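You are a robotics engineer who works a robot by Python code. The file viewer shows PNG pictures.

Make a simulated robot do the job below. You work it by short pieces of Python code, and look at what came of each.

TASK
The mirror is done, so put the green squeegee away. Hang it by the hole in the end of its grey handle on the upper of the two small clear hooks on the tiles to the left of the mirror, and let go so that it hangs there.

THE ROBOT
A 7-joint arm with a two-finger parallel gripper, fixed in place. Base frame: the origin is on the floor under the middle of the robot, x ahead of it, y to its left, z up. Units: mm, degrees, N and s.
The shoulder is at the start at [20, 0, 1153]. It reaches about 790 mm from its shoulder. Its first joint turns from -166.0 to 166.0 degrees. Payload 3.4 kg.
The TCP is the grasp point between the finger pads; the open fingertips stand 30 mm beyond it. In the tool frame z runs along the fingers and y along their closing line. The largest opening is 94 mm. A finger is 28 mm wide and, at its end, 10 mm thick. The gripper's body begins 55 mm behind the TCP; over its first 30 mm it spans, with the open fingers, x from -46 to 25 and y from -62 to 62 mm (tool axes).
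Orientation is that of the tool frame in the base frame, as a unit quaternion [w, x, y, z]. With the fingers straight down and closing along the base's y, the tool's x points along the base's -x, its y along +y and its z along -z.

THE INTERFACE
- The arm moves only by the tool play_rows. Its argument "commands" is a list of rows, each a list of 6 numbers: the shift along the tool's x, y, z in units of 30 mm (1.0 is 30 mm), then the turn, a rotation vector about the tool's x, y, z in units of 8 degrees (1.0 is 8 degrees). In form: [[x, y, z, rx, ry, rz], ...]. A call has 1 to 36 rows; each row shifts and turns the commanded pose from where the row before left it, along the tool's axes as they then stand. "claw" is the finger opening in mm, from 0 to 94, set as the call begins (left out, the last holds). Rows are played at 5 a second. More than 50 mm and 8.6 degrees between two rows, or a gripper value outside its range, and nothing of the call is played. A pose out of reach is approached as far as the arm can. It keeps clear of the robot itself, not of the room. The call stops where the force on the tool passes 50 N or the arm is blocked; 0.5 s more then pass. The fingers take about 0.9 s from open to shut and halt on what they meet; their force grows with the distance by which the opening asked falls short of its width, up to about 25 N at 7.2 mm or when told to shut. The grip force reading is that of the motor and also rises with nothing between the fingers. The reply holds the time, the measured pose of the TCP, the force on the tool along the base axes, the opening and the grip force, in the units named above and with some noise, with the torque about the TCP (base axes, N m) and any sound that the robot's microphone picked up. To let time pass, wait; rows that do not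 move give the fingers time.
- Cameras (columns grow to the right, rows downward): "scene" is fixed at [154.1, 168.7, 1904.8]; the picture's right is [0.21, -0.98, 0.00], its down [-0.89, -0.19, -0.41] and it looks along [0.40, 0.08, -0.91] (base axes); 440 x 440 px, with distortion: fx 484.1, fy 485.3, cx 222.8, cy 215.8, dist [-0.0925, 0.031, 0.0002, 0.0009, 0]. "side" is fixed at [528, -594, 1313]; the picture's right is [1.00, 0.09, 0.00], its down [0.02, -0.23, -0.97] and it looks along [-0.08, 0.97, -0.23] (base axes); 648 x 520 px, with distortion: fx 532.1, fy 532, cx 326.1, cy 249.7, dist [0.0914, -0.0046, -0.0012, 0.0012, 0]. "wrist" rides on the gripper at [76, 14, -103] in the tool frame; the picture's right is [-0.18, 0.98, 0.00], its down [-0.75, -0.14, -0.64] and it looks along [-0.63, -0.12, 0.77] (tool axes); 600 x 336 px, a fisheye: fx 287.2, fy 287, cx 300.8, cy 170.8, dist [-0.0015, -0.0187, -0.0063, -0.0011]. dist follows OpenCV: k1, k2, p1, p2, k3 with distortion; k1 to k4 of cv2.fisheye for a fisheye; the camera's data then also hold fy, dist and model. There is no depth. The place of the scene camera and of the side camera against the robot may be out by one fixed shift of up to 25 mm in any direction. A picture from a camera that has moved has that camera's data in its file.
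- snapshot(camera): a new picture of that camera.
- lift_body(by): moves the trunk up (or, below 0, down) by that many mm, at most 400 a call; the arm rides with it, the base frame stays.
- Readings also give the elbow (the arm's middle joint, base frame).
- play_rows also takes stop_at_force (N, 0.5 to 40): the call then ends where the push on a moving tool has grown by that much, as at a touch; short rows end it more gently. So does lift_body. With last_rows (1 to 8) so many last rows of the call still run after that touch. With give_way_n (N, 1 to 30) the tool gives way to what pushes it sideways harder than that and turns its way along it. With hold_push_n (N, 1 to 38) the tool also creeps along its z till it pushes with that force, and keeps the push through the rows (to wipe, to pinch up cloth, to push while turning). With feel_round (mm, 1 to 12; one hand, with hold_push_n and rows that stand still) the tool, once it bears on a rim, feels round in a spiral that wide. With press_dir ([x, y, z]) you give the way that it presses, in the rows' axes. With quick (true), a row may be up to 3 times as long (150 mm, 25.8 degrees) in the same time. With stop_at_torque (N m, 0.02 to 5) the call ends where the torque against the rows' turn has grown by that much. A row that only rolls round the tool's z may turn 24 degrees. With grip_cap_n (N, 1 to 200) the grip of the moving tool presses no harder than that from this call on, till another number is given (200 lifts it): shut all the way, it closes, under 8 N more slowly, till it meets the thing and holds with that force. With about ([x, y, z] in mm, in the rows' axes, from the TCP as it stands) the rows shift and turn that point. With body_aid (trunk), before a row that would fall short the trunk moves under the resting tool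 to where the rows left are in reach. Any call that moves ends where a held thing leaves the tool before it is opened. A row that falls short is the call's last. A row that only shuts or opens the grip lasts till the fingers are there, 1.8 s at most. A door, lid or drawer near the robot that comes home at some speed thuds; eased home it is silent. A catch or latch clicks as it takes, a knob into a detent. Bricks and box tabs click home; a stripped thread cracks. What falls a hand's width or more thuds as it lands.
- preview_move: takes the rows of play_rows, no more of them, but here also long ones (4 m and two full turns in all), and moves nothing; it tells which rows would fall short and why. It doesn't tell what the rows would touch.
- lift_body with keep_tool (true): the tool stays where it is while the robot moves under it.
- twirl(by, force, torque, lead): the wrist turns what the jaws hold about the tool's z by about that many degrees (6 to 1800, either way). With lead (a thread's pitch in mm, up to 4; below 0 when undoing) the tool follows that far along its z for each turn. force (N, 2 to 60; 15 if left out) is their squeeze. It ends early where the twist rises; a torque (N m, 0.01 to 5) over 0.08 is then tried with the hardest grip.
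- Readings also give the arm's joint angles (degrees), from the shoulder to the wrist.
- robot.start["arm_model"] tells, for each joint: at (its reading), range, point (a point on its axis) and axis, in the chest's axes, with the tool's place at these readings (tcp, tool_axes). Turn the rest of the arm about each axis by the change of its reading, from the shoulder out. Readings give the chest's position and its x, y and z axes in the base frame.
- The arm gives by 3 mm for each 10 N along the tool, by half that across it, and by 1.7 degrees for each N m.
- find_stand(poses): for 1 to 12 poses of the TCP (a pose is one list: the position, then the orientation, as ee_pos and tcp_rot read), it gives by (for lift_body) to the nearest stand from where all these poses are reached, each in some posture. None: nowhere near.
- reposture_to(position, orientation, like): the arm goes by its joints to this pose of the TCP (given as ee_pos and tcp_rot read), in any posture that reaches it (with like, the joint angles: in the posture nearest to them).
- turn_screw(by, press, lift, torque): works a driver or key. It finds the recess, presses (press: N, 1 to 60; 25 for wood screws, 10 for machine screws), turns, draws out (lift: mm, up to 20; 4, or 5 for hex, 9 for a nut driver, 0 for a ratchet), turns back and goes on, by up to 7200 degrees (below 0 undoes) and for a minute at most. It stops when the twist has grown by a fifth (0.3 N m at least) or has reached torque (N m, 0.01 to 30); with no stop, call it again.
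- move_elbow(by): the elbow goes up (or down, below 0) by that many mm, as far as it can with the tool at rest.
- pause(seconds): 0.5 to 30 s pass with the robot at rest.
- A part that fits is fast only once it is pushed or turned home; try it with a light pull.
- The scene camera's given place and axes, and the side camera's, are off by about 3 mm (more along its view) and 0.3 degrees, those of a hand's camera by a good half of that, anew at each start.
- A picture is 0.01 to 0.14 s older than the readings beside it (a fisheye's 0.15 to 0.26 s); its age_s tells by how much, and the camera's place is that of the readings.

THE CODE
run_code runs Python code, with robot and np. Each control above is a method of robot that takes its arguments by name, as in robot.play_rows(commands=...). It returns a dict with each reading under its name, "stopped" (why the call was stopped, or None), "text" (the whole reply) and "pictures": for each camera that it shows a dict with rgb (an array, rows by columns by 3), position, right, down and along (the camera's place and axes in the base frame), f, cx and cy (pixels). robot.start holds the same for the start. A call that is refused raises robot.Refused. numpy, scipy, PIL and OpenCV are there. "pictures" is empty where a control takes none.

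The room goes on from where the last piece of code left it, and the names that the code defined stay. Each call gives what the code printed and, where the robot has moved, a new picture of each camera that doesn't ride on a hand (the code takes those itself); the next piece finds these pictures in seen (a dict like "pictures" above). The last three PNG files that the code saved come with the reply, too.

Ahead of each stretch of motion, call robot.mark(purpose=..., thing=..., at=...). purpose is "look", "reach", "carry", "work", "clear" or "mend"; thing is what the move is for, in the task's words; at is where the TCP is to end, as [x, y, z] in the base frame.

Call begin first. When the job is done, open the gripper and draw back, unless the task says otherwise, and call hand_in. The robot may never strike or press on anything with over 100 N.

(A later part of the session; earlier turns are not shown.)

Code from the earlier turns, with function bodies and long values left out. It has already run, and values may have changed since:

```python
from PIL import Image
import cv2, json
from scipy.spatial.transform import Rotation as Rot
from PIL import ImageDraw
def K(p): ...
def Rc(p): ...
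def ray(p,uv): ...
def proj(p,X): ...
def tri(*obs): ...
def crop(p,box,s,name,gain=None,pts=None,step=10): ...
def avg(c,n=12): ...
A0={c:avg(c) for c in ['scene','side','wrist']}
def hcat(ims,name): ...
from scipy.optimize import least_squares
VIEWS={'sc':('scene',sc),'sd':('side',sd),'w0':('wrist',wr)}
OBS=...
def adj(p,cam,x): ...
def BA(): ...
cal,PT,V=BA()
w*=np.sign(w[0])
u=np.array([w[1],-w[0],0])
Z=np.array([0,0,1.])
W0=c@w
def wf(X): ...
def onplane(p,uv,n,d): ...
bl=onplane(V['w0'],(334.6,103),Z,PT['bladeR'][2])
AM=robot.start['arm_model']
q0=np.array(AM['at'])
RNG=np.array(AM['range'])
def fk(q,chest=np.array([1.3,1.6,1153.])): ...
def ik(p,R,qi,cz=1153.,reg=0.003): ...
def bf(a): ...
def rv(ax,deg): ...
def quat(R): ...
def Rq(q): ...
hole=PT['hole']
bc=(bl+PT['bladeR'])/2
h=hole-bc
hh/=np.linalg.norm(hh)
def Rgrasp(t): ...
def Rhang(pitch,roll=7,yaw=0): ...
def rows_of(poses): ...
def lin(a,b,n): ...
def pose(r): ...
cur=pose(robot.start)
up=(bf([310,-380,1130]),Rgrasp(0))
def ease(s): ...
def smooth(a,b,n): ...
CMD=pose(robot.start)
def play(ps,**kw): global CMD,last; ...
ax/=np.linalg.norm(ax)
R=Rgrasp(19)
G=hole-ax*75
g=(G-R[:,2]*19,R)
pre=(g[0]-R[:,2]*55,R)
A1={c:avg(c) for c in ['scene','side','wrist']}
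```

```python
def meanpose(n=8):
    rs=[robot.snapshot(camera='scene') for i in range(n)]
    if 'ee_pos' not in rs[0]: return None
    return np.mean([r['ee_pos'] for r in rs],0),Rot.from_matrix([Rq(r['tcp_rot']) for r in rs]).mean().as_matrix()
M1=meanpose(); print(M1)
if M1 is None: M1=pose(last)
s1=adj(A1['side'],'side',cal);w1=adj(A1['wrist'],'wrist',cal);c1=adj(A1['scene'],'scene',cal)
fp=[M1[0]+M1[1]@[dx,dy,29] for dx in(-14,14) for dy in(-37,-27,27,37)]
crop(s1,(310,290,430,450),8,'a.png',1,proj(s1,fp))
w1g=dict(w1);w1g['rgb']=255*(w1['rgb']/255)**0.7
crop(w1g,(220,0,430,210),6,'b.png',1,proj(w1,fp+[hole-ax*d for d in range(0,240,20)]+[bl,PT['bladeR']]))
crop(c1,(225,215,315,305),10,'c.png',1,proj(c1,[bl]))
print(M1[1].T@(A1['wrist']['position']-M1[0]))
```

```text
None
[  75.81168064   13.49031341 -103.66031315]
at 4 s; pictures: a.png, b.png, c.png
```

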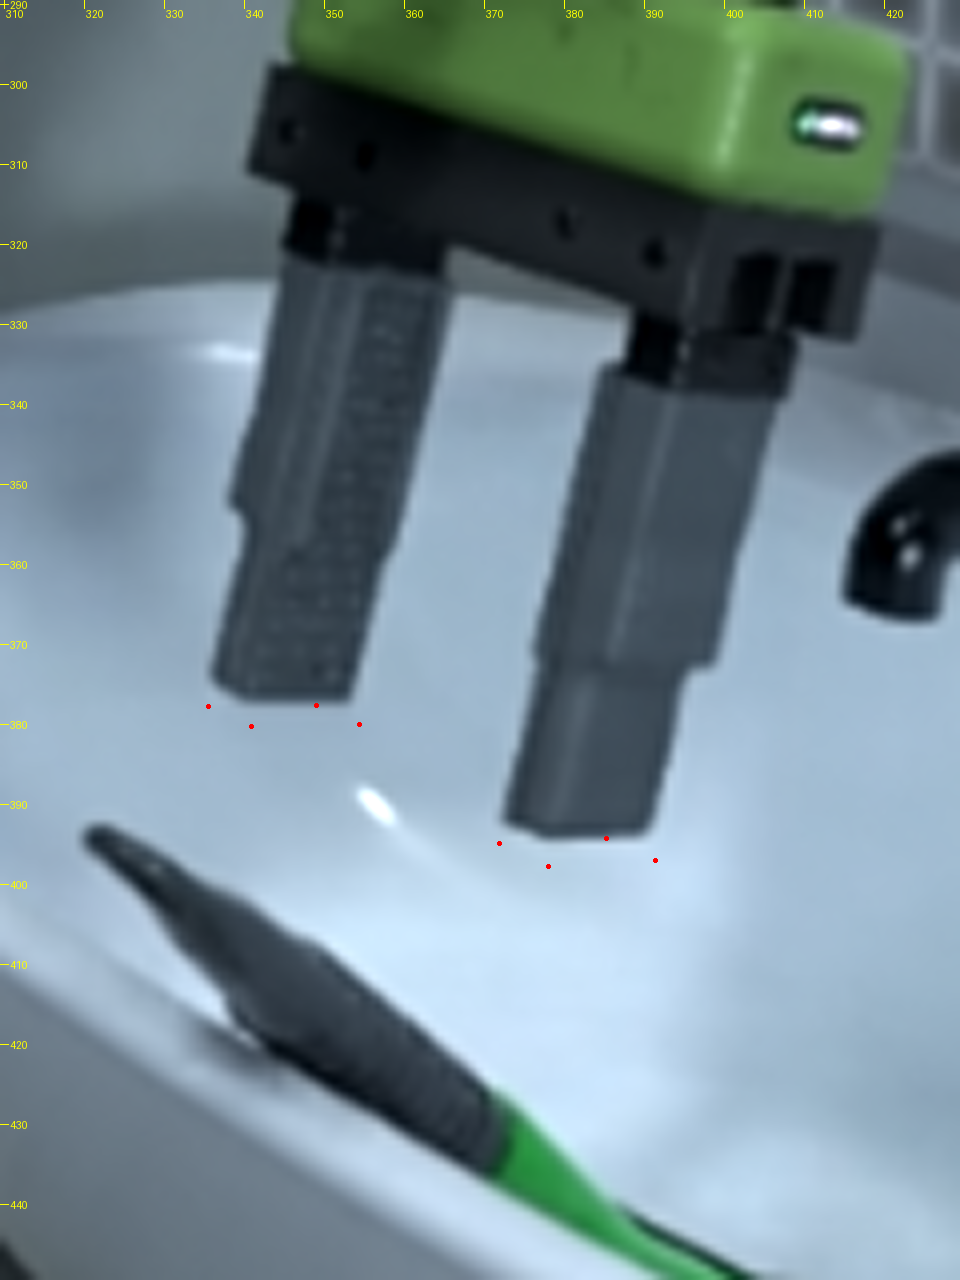

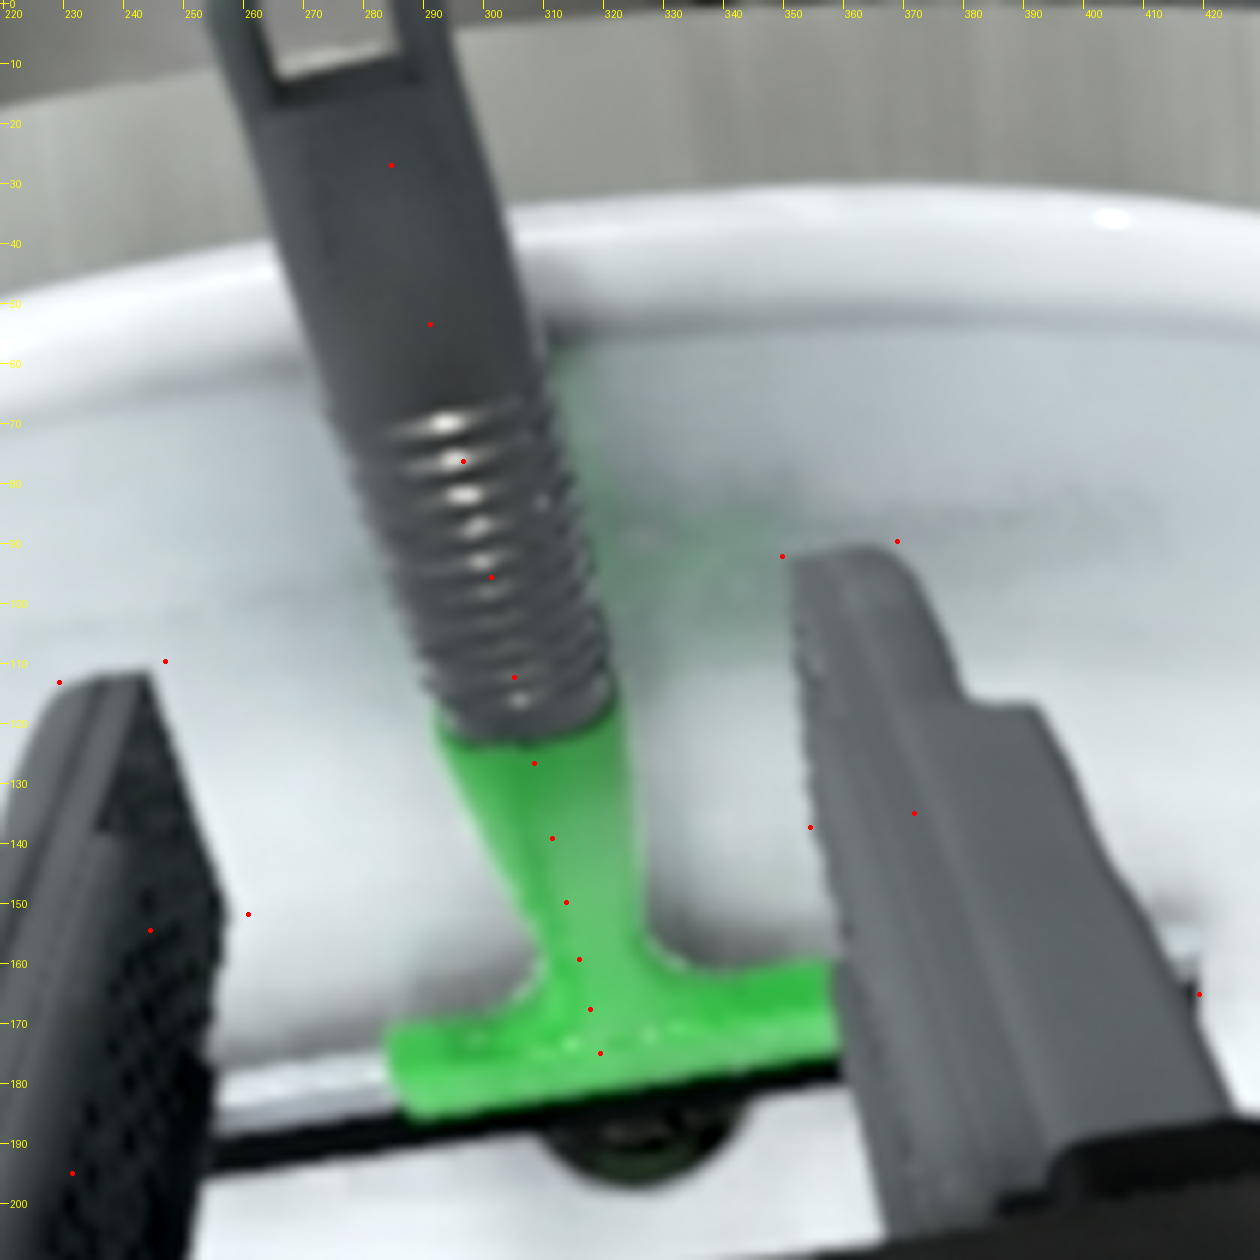

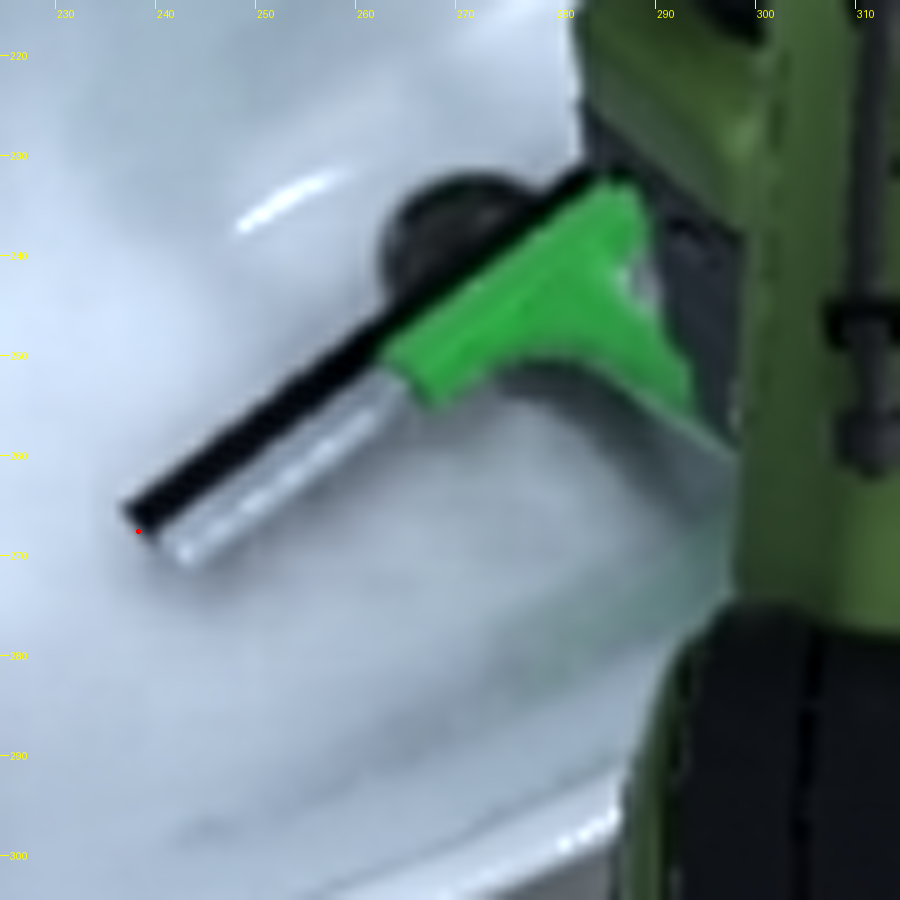

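```python
# tool pose from the wrist camera's (averaged) reported pose
def camT(p,M): return M[1].T@(p['position']-M[0]),M[1].T@Rc(p)
print(camT(A0['wrist'],pose(robot.start)),camT(A1['wrist'],M1))
CT=(camT(A0['wrist'],pose(robot.start))[0]+camT(A1['wrist'],M1)[0])/2
CR=Rot.from_matrix([camT(A0['wrist'],pose(robot.start))[1],camT(A1['wrist'],M1)[1]]).mean().as_matrix()
def toolof(p):
    R=Rot.from_matrix(Rc(p)@CR.T).as_matrix(); return p['position']-R@CT,R
TP={0:toolof(A0['wrist']),1:toolof(A1['wrist'])}
VIEWS['w1']=('wrist',A1['wrist'])
OBS['bladeL']={'sc':(237.6,266.5),'w0':(334.6,103),'w1':(419.5,166)}
OBS['ctrR']={'sc':(438.5,229.7),'w1':(66,71.3)}
OBS['ctrL']={'sc':(184.6,405.7),'sd':(172.5,412.5),'w1':(559.5,27.5)}
TOBS={'s1':[(1,'sd',(345.4,305.8)),(1,'w1',(450,218.8))],'s2':[(1,'sd',(355.2,308.8)),(1,'w1',(377.3,231.8))],
's3':[(1,'sd',(380,317.2)),(1,'w1',(199.5,250.3))],'s4':[(1,'sd',(391.3,321)),(1,'w1',(146.2,252))]}
# finger corners: (pose, view, sx, sy, gap, uv)
FOBS=[(1,'w1',1,1,54,(350.7,92.3)),(1,'w1',1,-1,54,(244.4,111)),(1,'w1',-1,-1,54,(258,151.5)),(1,'sd',1,1,54,(340.5,377)),(1,'sd',-1,1,54,(353.2,377)),(1,'sd',1,-1,54,(372,392.4)),
(0,'sd',1,1,94,(168.3,91.8)),(0,'sd',-1,-1,94,(161.3,87.2)),(0,'w0',1,1,94,(389,88)),(0,'w0',-1,1,94,(390,132)),(0,'w0',-1,-1,94,(226,156))]
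def BA(verbose=True):
    names=list(OBS);tn=list(TOBS)
    X0=[tri(*[(VIEWS[v][1],uv) for v,uv in OBS[n].items()])[0] for n in names]
    for n in tn:
        k=TOBS[n][0][0]; X0.append(TINIT.get(n,np.array([20.,0,-60])))
    sig=np.array([15]*3+[2,2,4,.25,.25,.25]*2+[1.2,1.2,2,.15,.15,.15]);N=len(names)
    def res(x,rep=False):
        V={k:adj(p,c,x) for k,(c,p) in VIEWS.items()}
        r=[x[:21]/sig,(x[21:24]-[14,0,29.5])/[.5,1,1]];X=x[24:].reshape(-1,3)
        for i,n in enumerate(names):
            for v,uv in OBS[n].items(): r.append((proj(V[v],X[i])-uv)/0.4)
        for i,n in enumerate(tn):
            for k,v,uv in TOBS[n]:
                r.append((proj(V[v],TP[k][0]+TP[k][1]@X[N+i])-uv)/0.5)
                if rep: print(n,k,v,(r[-1]*.5).round(1),X[N+i].round(1))
        for k,v,sx,sy,gp,uv in FOBS:
            r.append((proj(V[v],TP[k][0]+TP[k][1]@[sx*x[21],sy*(gp/2+x[22]),x[23]])-uv)/0.7)
            if rep and verbose: print('f',k,v,(r[-1]*.7).round(1))
        return np.concatenate(r)
    s=least_squares(res,np.concatenate([np.zeros(21),[14,0,29]]+X0),loss='soft_l1')
    C=np.sqrt(np.diag(np.linalg.inv(s.jac.T@s.jac)));res(s.x,True)
    print('cost',s.cost,'cal',s.x[:24].round(2))
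    PT={n:s.x[24+3*i:27+3*i] for i,n in enumerate(names+tn)}
    V={k:adj(p,c,s.x) for k,(c,p) in VIEWS.items()}
    for i,n in enumerate(names): print(n,wf(PT[n]),C[24+3*i:27+3*i].round(1),[np.linalg.norm(proj(V[v],PT[n])-uv).round(1).item() for v,uv in OBS[n].items()])
    return s.x[:21],PT,V
TINIT={}
cal,PT,V=BA()
print('blade',np.linalg.norm(PT['bladeL']-PT['bladeR']))
for nm,a,b in [('holebottom',(330,399.8),(276.3,12.5)),('gg',(370.5,431),(307,116.5))]:
    X=tri((V['sd'],a),(V['w1'],b));print(nm,wf(X[0]),X[1])
```

```text
(array([  76.5       ,   13.59237261, -103.82739237]), array([[-0.1833    , -0.7541    , -0.6307    ],
       [ 0.98300123, -0.14078332, -0.11746616],
       [-0.000366  , -0.64151972,  0.76703647]])) (array([  75.81168064,   13.49031341, -103.66031315]), array([[-0.18468222, -0.75435609, -0.62986609],
       [ 0.98279992, -0.14251275, -0.11744407],
       [-0.0013471 , -0.64066799,  0.76783383]]))
s1 1 sd [-0.1  0. ] [ 24.5  38.8 -65.3]
s1 1 w1 [-0.  0.] [ 24.5  38.8 -65.3]
s2 1 sd [-0.3  0.1] [ 24.5  21.3 -65.3]
s2 1 w1 [-0.  0.] [ 24.5  21.3 -65.3]
s3 1 sd [-0.1  0.1] [ 24.2 -21.4 -65.1]
s3 1 w1 [-0.  0.] [ 24.2 -21.4 -65.1]
s4 1 sd [-0.1  0.1] [ 23.8 -39.2 -64.8]
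s4 1 w1 [-0.  0.] [ 23.8 -39.2 -64.8]
f 1 w1 [0.1 0.2]
f 1 w1 [ 0.1 -0.4]
f 1 w1 [ 0.1 -0. ]
f 1 sd [0.  0.4]
f 1 sd [0.3 0.3]
f 1 sd [ 0.2 -0.3]
f 0 sd [0.3 0. ]
f 0 sd [-0.  -0.1]
f 0 w0 [-0.  -0.3]
f 0 w0 [ 0.1 -0.3]
f 0 w0 [0.  0.9]
cost 15.677738839874069 cal [-0.96 -6.4  -9.68  0.04  0.41 -4.47 -0.18  0.34  0.03  0.67  0.67  0.7   0.03 -0.17  0.15  0.32 -0.05  0.36  0.2  -0.05  0.05 13.51  0.81 29.15]
beigeTL [  83.     0.6 1282.7] [1.4 1.4 1.5] [0.2, 0.4, 0.1]
beigeBL [  83.2    0.5 1190.5] [1.3 1.5 1.6] [0.2, 0.2]
tileTL [ -53.9    0.3 1299.1] [1.4 1.8 1.6] [0.2, 0.4, 0.4]
tileTR [  66.    -0.1 1298.3] [1.3 1.6 1.5] [0.4, 0.1, 0.6]
b2TL [ 206.6    1.2 1033.6] [1.4 1.5 1.7] [0.1, 0.1]
b2TR [ 300.     1.6 1033.7] [1.3 1.5 1.6] [0.2, 0.1]
b2BR [300.    1.4 941.8] [1.4 1.6 1.8] [0.0, 0.0]
b2BL [207.1   0.8 941.5] [1.5 1.6 1.9] [0.3, 0.2]
sq1 [ 128.9    1.9 1145.7] [1.3 1.4 1.6] [0.1, 0.1]
sq2 [ 129.1    0.4 1079.4] [1.3 1.5 1.7] [0.0, 0.0]
sq3 [  95.9    0.4 1112.6] [1.6 1.5 1.7] [0.4, 0.4]
corner [-53.2  -6.6 804.9] [3.5 4.  8.3] [0.1, 0.2]
hole [ 335.5 -413.9  977.5] [0.9 1.  1.3] [0.8, 0.5, 0.2]
bladeR [ 432.5 -239.1  820.7] [4.5 1.7 7.8] [0.0, 0.0]
hookbb [  32.2   -2.6 1263. ] [1.3 1.5 1.5] [0.3, 0.2, 0.3]
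hooktip [  32.2  -29.5 1257.2] [1.2 1.5 1.6] [0.0, 0.0]
mirBL [ 158.5   -3.5 1120.1] [1.4 1.4 1.6] [0.3, 0.2]
bladeL [ 210.7 -260.9  823.6] [0.6 1.1 2.6] [0.8, 0.4, 0.1]
ctrR [ 692.7 -445.   798.3] [2.9 3.5 4. ] [0.3, 0.2]
ctrL [ -50.8 -452.4  801.6] [1.2 1.2 1.5] [0.2, 0.3, 0.2]
blade 222.8463070941406
holebottom [ 335.7 -407.6  971.1] [0.7, 0.7]
gg [ 331.1 -336.3  898.2] [2.2, 2.2]
at 4 s; pictures: none, as the robot has not moved
```

```python
def cam(A,c): return adj(A[c],c,cal)
def rect(p,O,a,b,ra,rb,s,grid=10):
    aa=np.arange(ra[0],ra[1],1/s);bb=np.arange(rb[1],rb[0],-1/s)
    X=O+aa[None,:,None]*a+bb[:,None,None]*b
    uv=proj(p,X.reshape(-1,3)).reshape(len(bb),len(aa),2).astype(np.float32)
    im=cv2.remap(p['rgb'].astype(np.float32),uv[...,0],uv[...,1],cv2.INTER_CUBIC)
    lo,hi=np.percentile(im,[0.2,99.8]);im=(((im-lo)/(hi-lo)).clip(0,1)**0.8*255)
    im=Image.fromarray(im.astype(np.uint8));d=ImageDraw.Draw(im)
    for x in range(int(np.ceil(ra[0]/grid))*grid,int(ra[1]),grid):
        d.text(((x-ra[0])*s,0),str(x),fill='yellow')
        for y in range(int(np.ceil(rb[0]/grid))*grid,int(rb[1]),grid):
            X,Y=(x-ra[0])*s,(rb[1]-y)*s;d.ellipse([X-1,Y-1,X+1,Y+1],fill='red');d.text((0,Y-5),str(y),fill='yellow')
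    return im
w1=cam(A1,'wrist');c1=cam(A1,'scene');s1=cam(A1,'side')
# rim height from the left end of the basin
for z in [915,920,925,930,935]:
    print(z,wf(onplane(w1,(575.5,160),Z,z)),wf(onplane(w1,(71,180),Z,z)),wf(onplane(w1,(310,54),Z,z)),wf(onplane(w1,(305,33.5),Z,z)),wf(onplane(s1,(342,420),Z,z)))
hcat([rect(p,bf([0,0,926]),u,w,(20,620),(-420,-60),1,50) for p in [w1,c1,V['sd']]],'a.png')
hcat([rect(p,bf([0,0,926]),u,w,(280,380),(-420,-320),6) for p in [w1,V['w0'],V['sd']]],'b.png')
rect(V['sd'],bf([333,0,0]),w,Z,(-435,-290),(860,1000),7).save('c.png')
```

```text
915 [  42.1 -290.4  915. ] [ 588.7 -307.2  915. ] [ 322.6 -385.6  915. ] [ 324.7 -400.6  915. ] [ 308.3 -364.5  915. ]
920 [  48.8 -292.5  920. ] [ 582.1 -309.   920. ] [ 322.5 -385.4  920. ] [ 324.5 -400.   920. ] [ 314.6 -370.1  920. ]
925 [  55.6 -294.7  925. ] [ 575.4 -310.7  925. ] [ 322.4 -385.2  925. ] [ 324.4 -399.5  925. ] [ 320.9 -375.7  925. ]
930 [  62.3 -296.8  930. ] [ 568.8 -312.4  930. ] [ 322.3 -385.   930. ] [ 324.2 -398.9  930. ] [ 327.2 -381.2  930. ]
935 [  69.1 -298.9  935. ] [ 562.2 -314.1  935. ] [ 322.2 -384.8  935. ] [ 324.  -398.3  935. ] [ 333.5 -386.8  935. ]
at 4 s; pictures: a.png, b.png, c.png
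```

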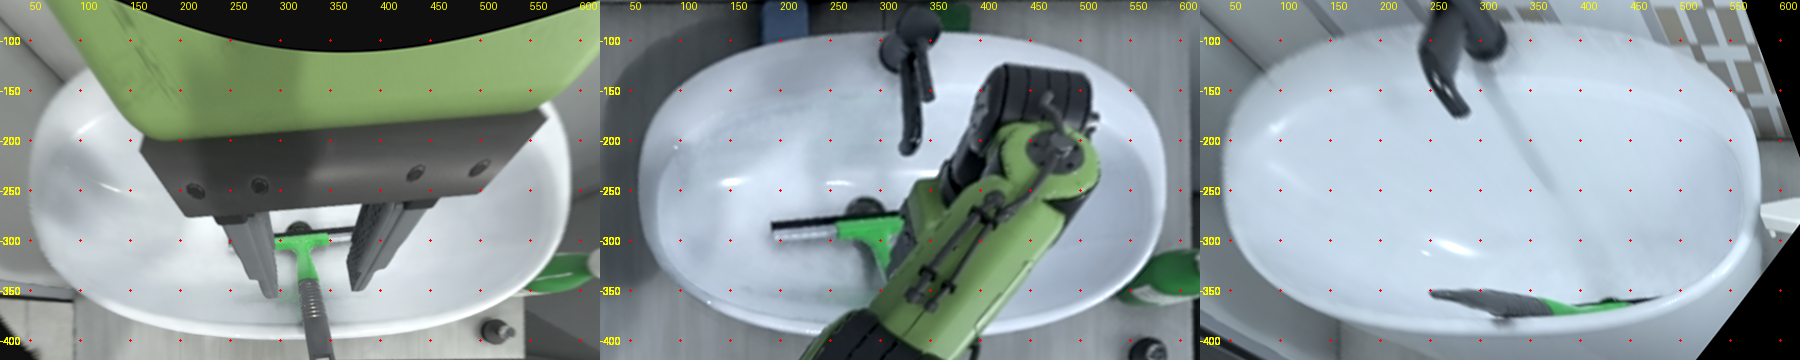

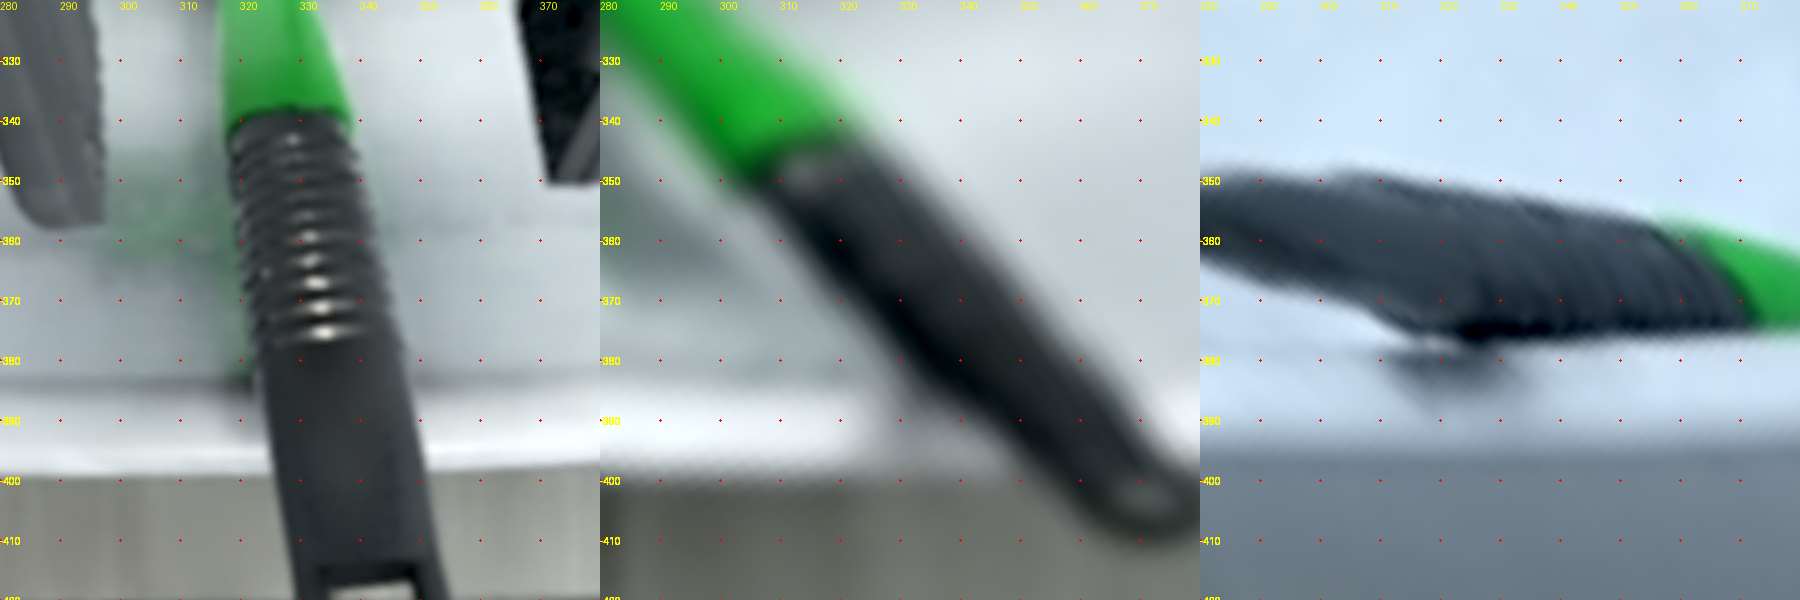

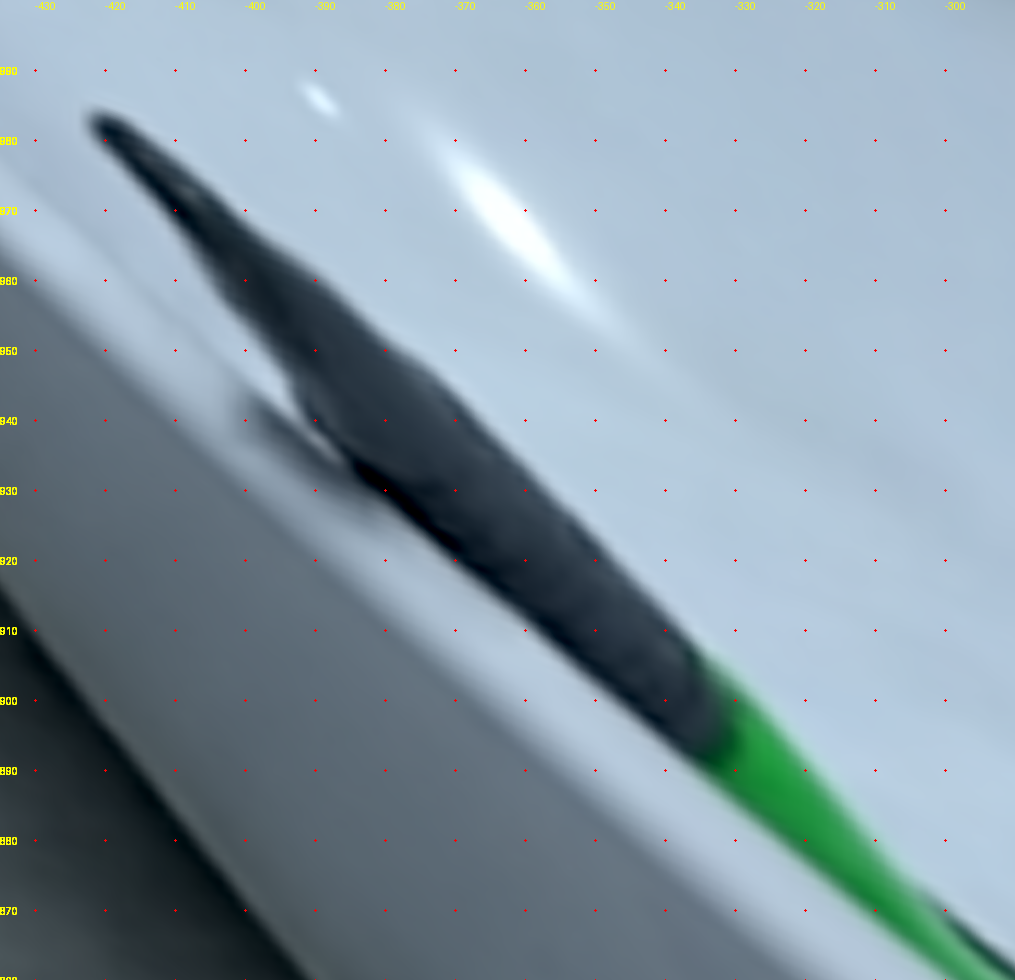

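```python
hole=bf([335.6,-414,977.3]);ax=hole-bf([329.4,-336.5,899.3]);ax/=np.linalg.norm(ax)
bd=PT['bladeL']-PT['bladeR'];bd/=np.linalg.norm(bd);print(np.degrees(np.arcsin(bd@ax)),Rgrasp(19).T@ax,Rgrasp(19).T@bd)
R=rv(Z,0.4)@Rgrasp(19.5);G=hole-ax*75;g=(G-R[:,2]*18.5,R)
CMD=TP[1]
robot.mark(purpose='reach',thing='green squeegee',at=[float(x) for x in g[0]])
r=play(lin(CMD,g,8),stop_at_force=4)
if r['stopped'] is None:
    play([CMD],claw=0)
A2={c:avg(c) for c in ['scene','side','wrist']}
crop(A2['wrist'],(0,0,600,336),3,'a.png',None,None,20)
crop(A2['side'],(260,290,480,490),5,'b.png',None,None,20)
```

```text
1.247964819899946 [ 0.89808242  0.00025408 -0.43982712] [ 0.02077289  0.99976293 -0.00652435]
t: 7.0
ee_pos: [516.2, 43.6, 947.8]
tcp_rot: [-0.156, -0.41, 0.896, -0.07]
wrist_force: [0.3, 0.3, -0.3]
wrist_torque: [0.04, 0.03, 0.03]
finger_gap: 54.1
grip_force: 0.1
joint angles: [-14.7, 69.9, -24.4, 49.6, -33.9, 74.1, -14.5]
elbow: [327.2, 66.2, 1233.7]
joints allow a turn about the tool's z of: [270.0, -190.0]
trunk travel left (down, up): [-273.0, 113.0]
chest position: [1.5, 0.6, 1152.5]
chest axes: [[1.0, 0.0, -0.002], [0.0, 1.0, -0.001], [0.002, 0.001, 1.0]]
stopped in row 8: the force on the tool changed by as much as was asked; the commanded pose now lies on the row's line, as far along as the tool got
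err [3.2 2.  6.2] [-0.05  0.23 -0.47] wf [ 331.6 -351.4  947.8]
at 7 s; pictures: scene, side, a.png, b.png
```

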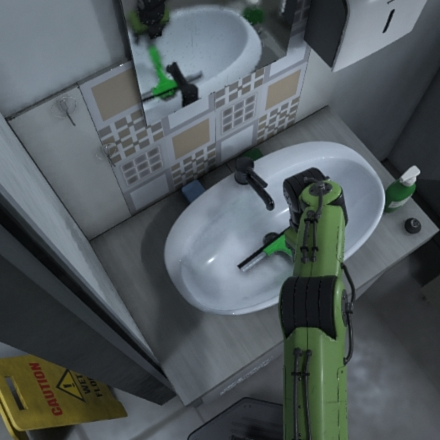

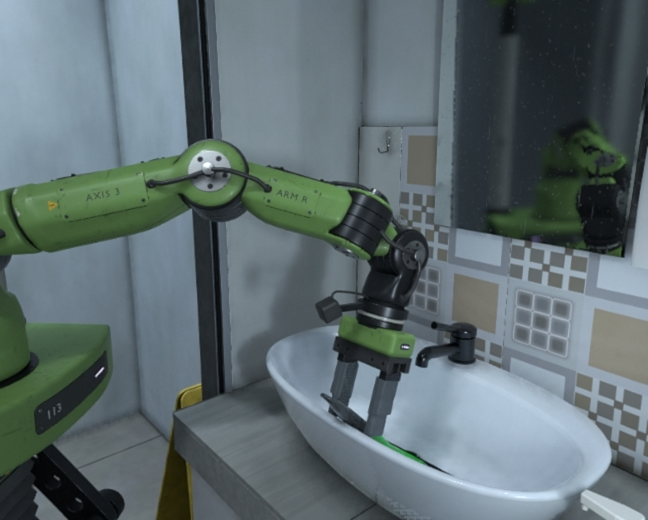

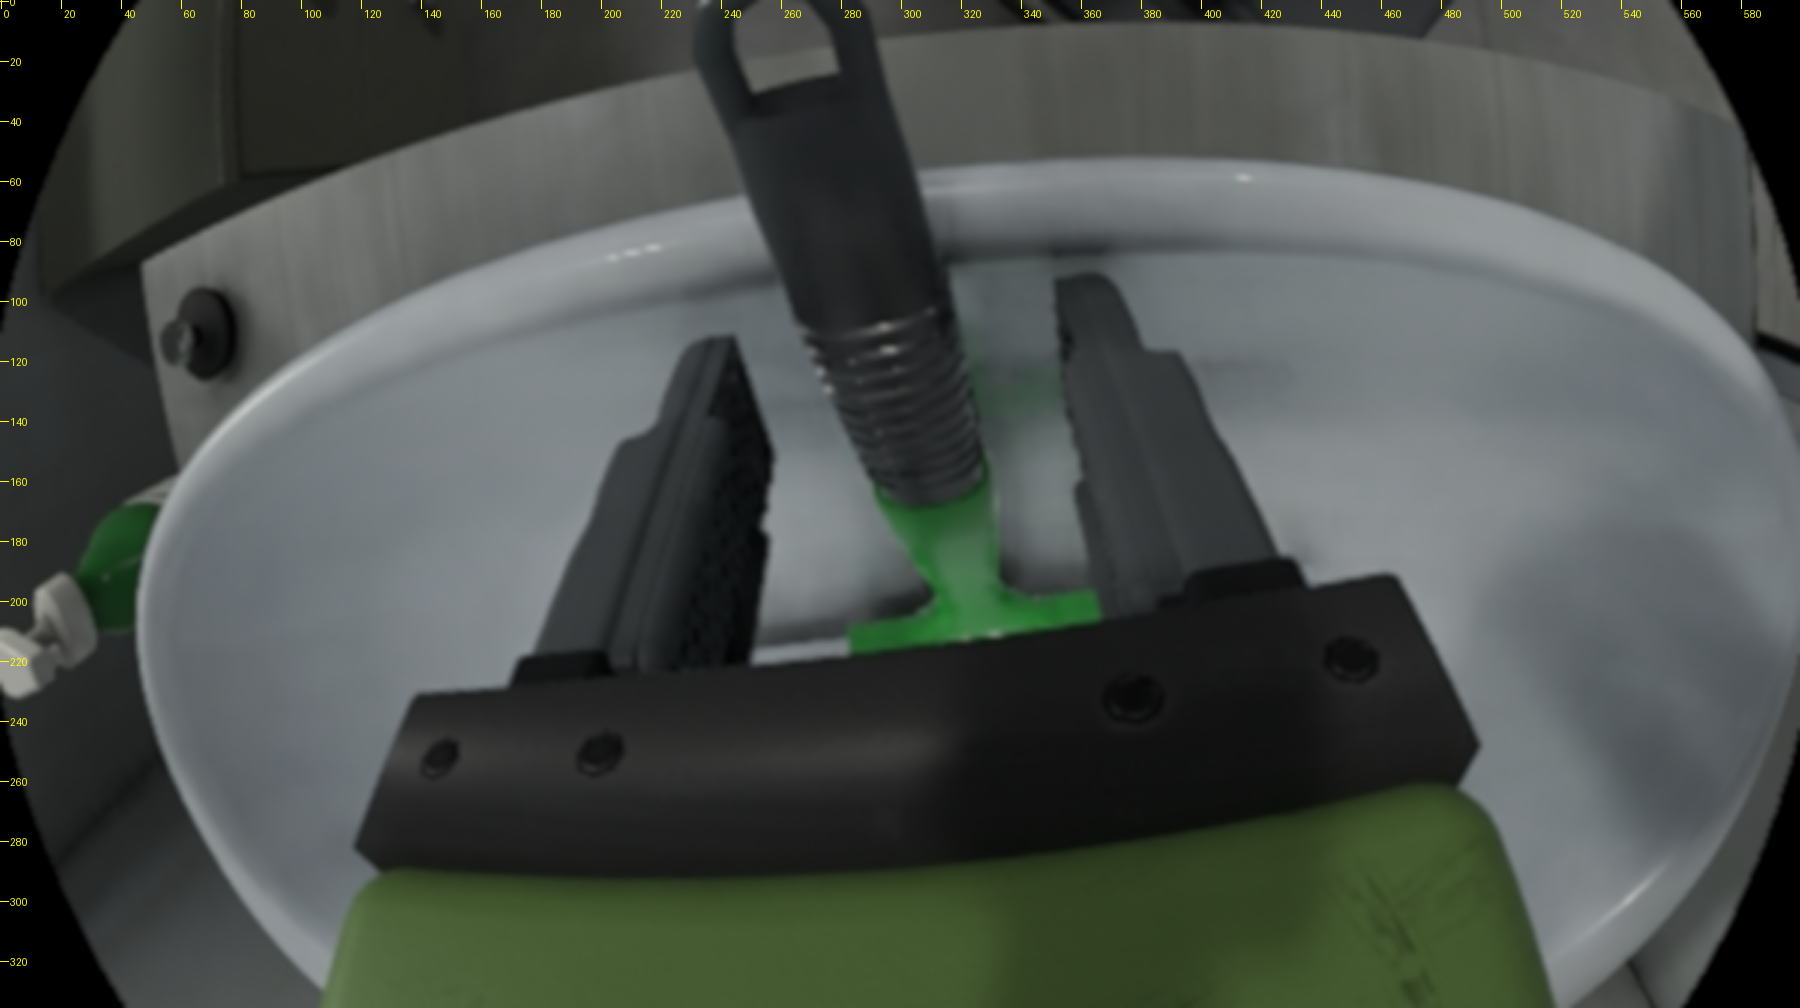

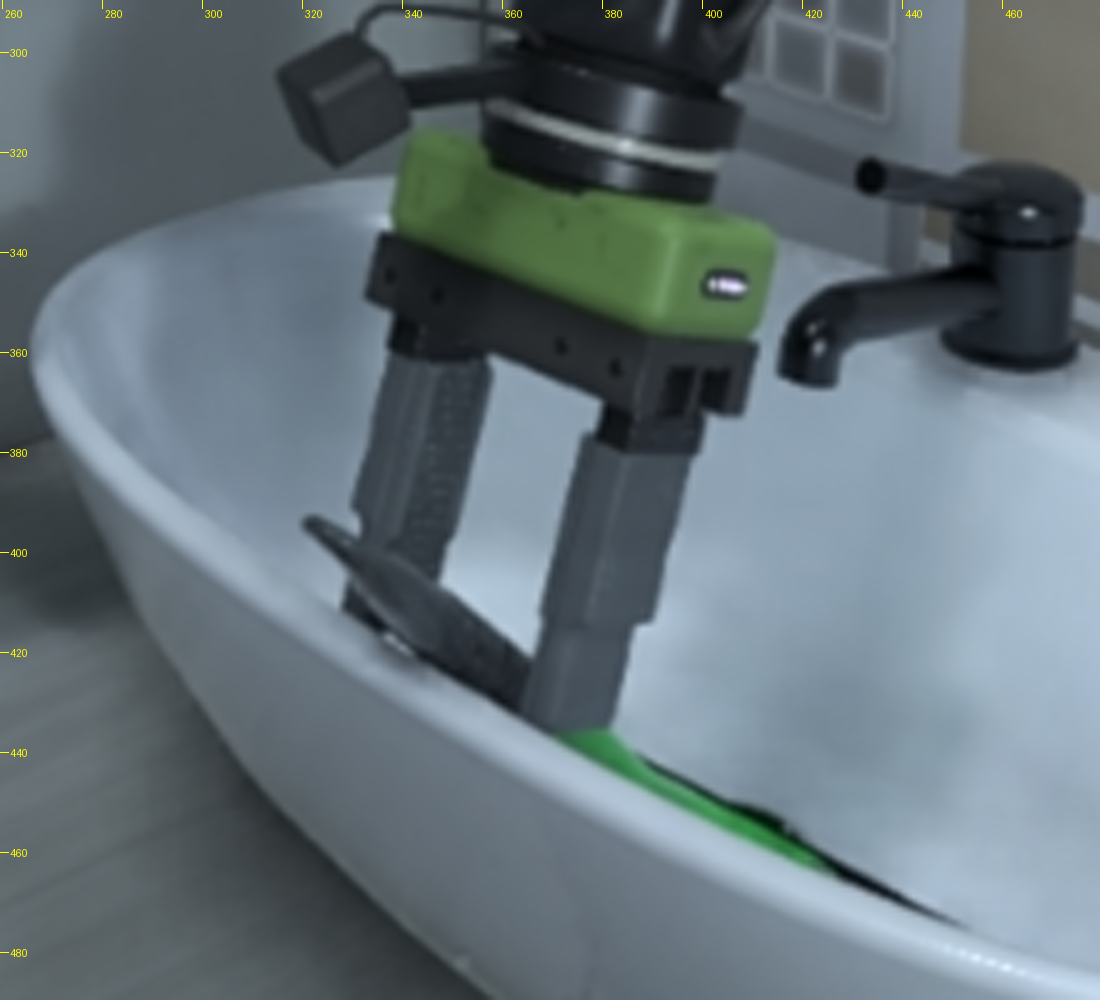

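```python
TP[2]=toolof(A2['wrist']);CMD=TP[2]
print(TP[2][1].T@(hole-TP[2][0]),proj(cam(A2,'wrist'),[hole-ax*d for d in (0,7,60,110)]))
G=hole-ax*85;g=(G-R[:,2]*19.5,R)
robot.mark(purpose='reach',thing='green squeegee',at=[float(x) for x in g[0]])
r=play(lin(CMD,g,5),stop_at_force=4,claw=36)
if r['stopped'] is None:
    play([CMD],claw=0)
A3={c:avg(c) for c in ['scene','side','wrist']}
TP[3]=toolof(A3['wrist']);print(TP[3][1].T@(hole-TP[3][0]))
crop(A3['wrist'],(0,0,600,336),3,'a.png',None,None,20)
crop(A3['side'],(260,290,480,490),5,'b.png',None,None,20)
```

```text
[66.84851545 -0.19121873 -8.85893623] [[262.39598699   8.17537463]
 [267.70816242  24.4918212 ]
 [296.12461162 113.76605537]
 [310.55982356 160.33850711]]
t: 9.2
ee_pos: [519.3, 46.9, 937.0]
tcp_rot: [-0.153, -0.414, 0.894, -0.073]
wrist_force: [0.1, -0.5, -0.4]
wrist_torque: [0.04, -0.01, 0.04]
finger_gap: 35.8
grip_force: 0.1
joint angles: [-14.7, 71.7, -23.8, 47.5, -33.0, 73.9, -14.8]
elbow: [328.9, 67.6, 1225.0]
joints allow a turn about the tool's z of: [260.0, -180.0]
trunk travel left (down, up): [-273.0, 113.0]
chest position: [1.6, 0.7, 1152.5]
chest axes: [[1.0, 0.0, -0.0021], [0.0, 1.0, -0.0011], [0.0021, 0.0011, 1.0]]
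err [ 1.4 -0.3  1.5] [-0.16 -0.15  0.11] wf [ 331.4 -346.9  937. ]
t: 10.1
ee_pos: [518.9, 46.5, 936.6]
tcp_rot: [-0.153, -0.418, 0.893, -0.074]
wrist_force: [-0.8, 0.3, -0.5]
mean force: [0.28, -0.11, -0.01]
wrist_torque: [-0.03, -0.06, 0.06]
finger_gap: 22.2
grip_force: 25.2
joint angles: [-14.9, 71.6, -24.3, 47.9, -33.3, 73.5, -15.0]
elbow: [328.1, 71.3, 1224.0]
joints allow a turn about the tool's z of: [260.0, -180.0]
trunk travel left (down, up): [-273.0, 113.0]
chest position: [1.7, 0.6, 1152.5]
chest axes: [[1.0, 0.0, -0.0021], [0.0, 1.0, -0.0011], [0.0021, 0.0011, 1.0]]
err [ 1.  -0.7  1.1] [-0.2  -0.15  0.59] wf [ 331.4 -347.4  936.6]
[ 75.27462754   1.92805462 -16.73559812]
at 10 s; pictures: scene, side, a.png, b.png
```

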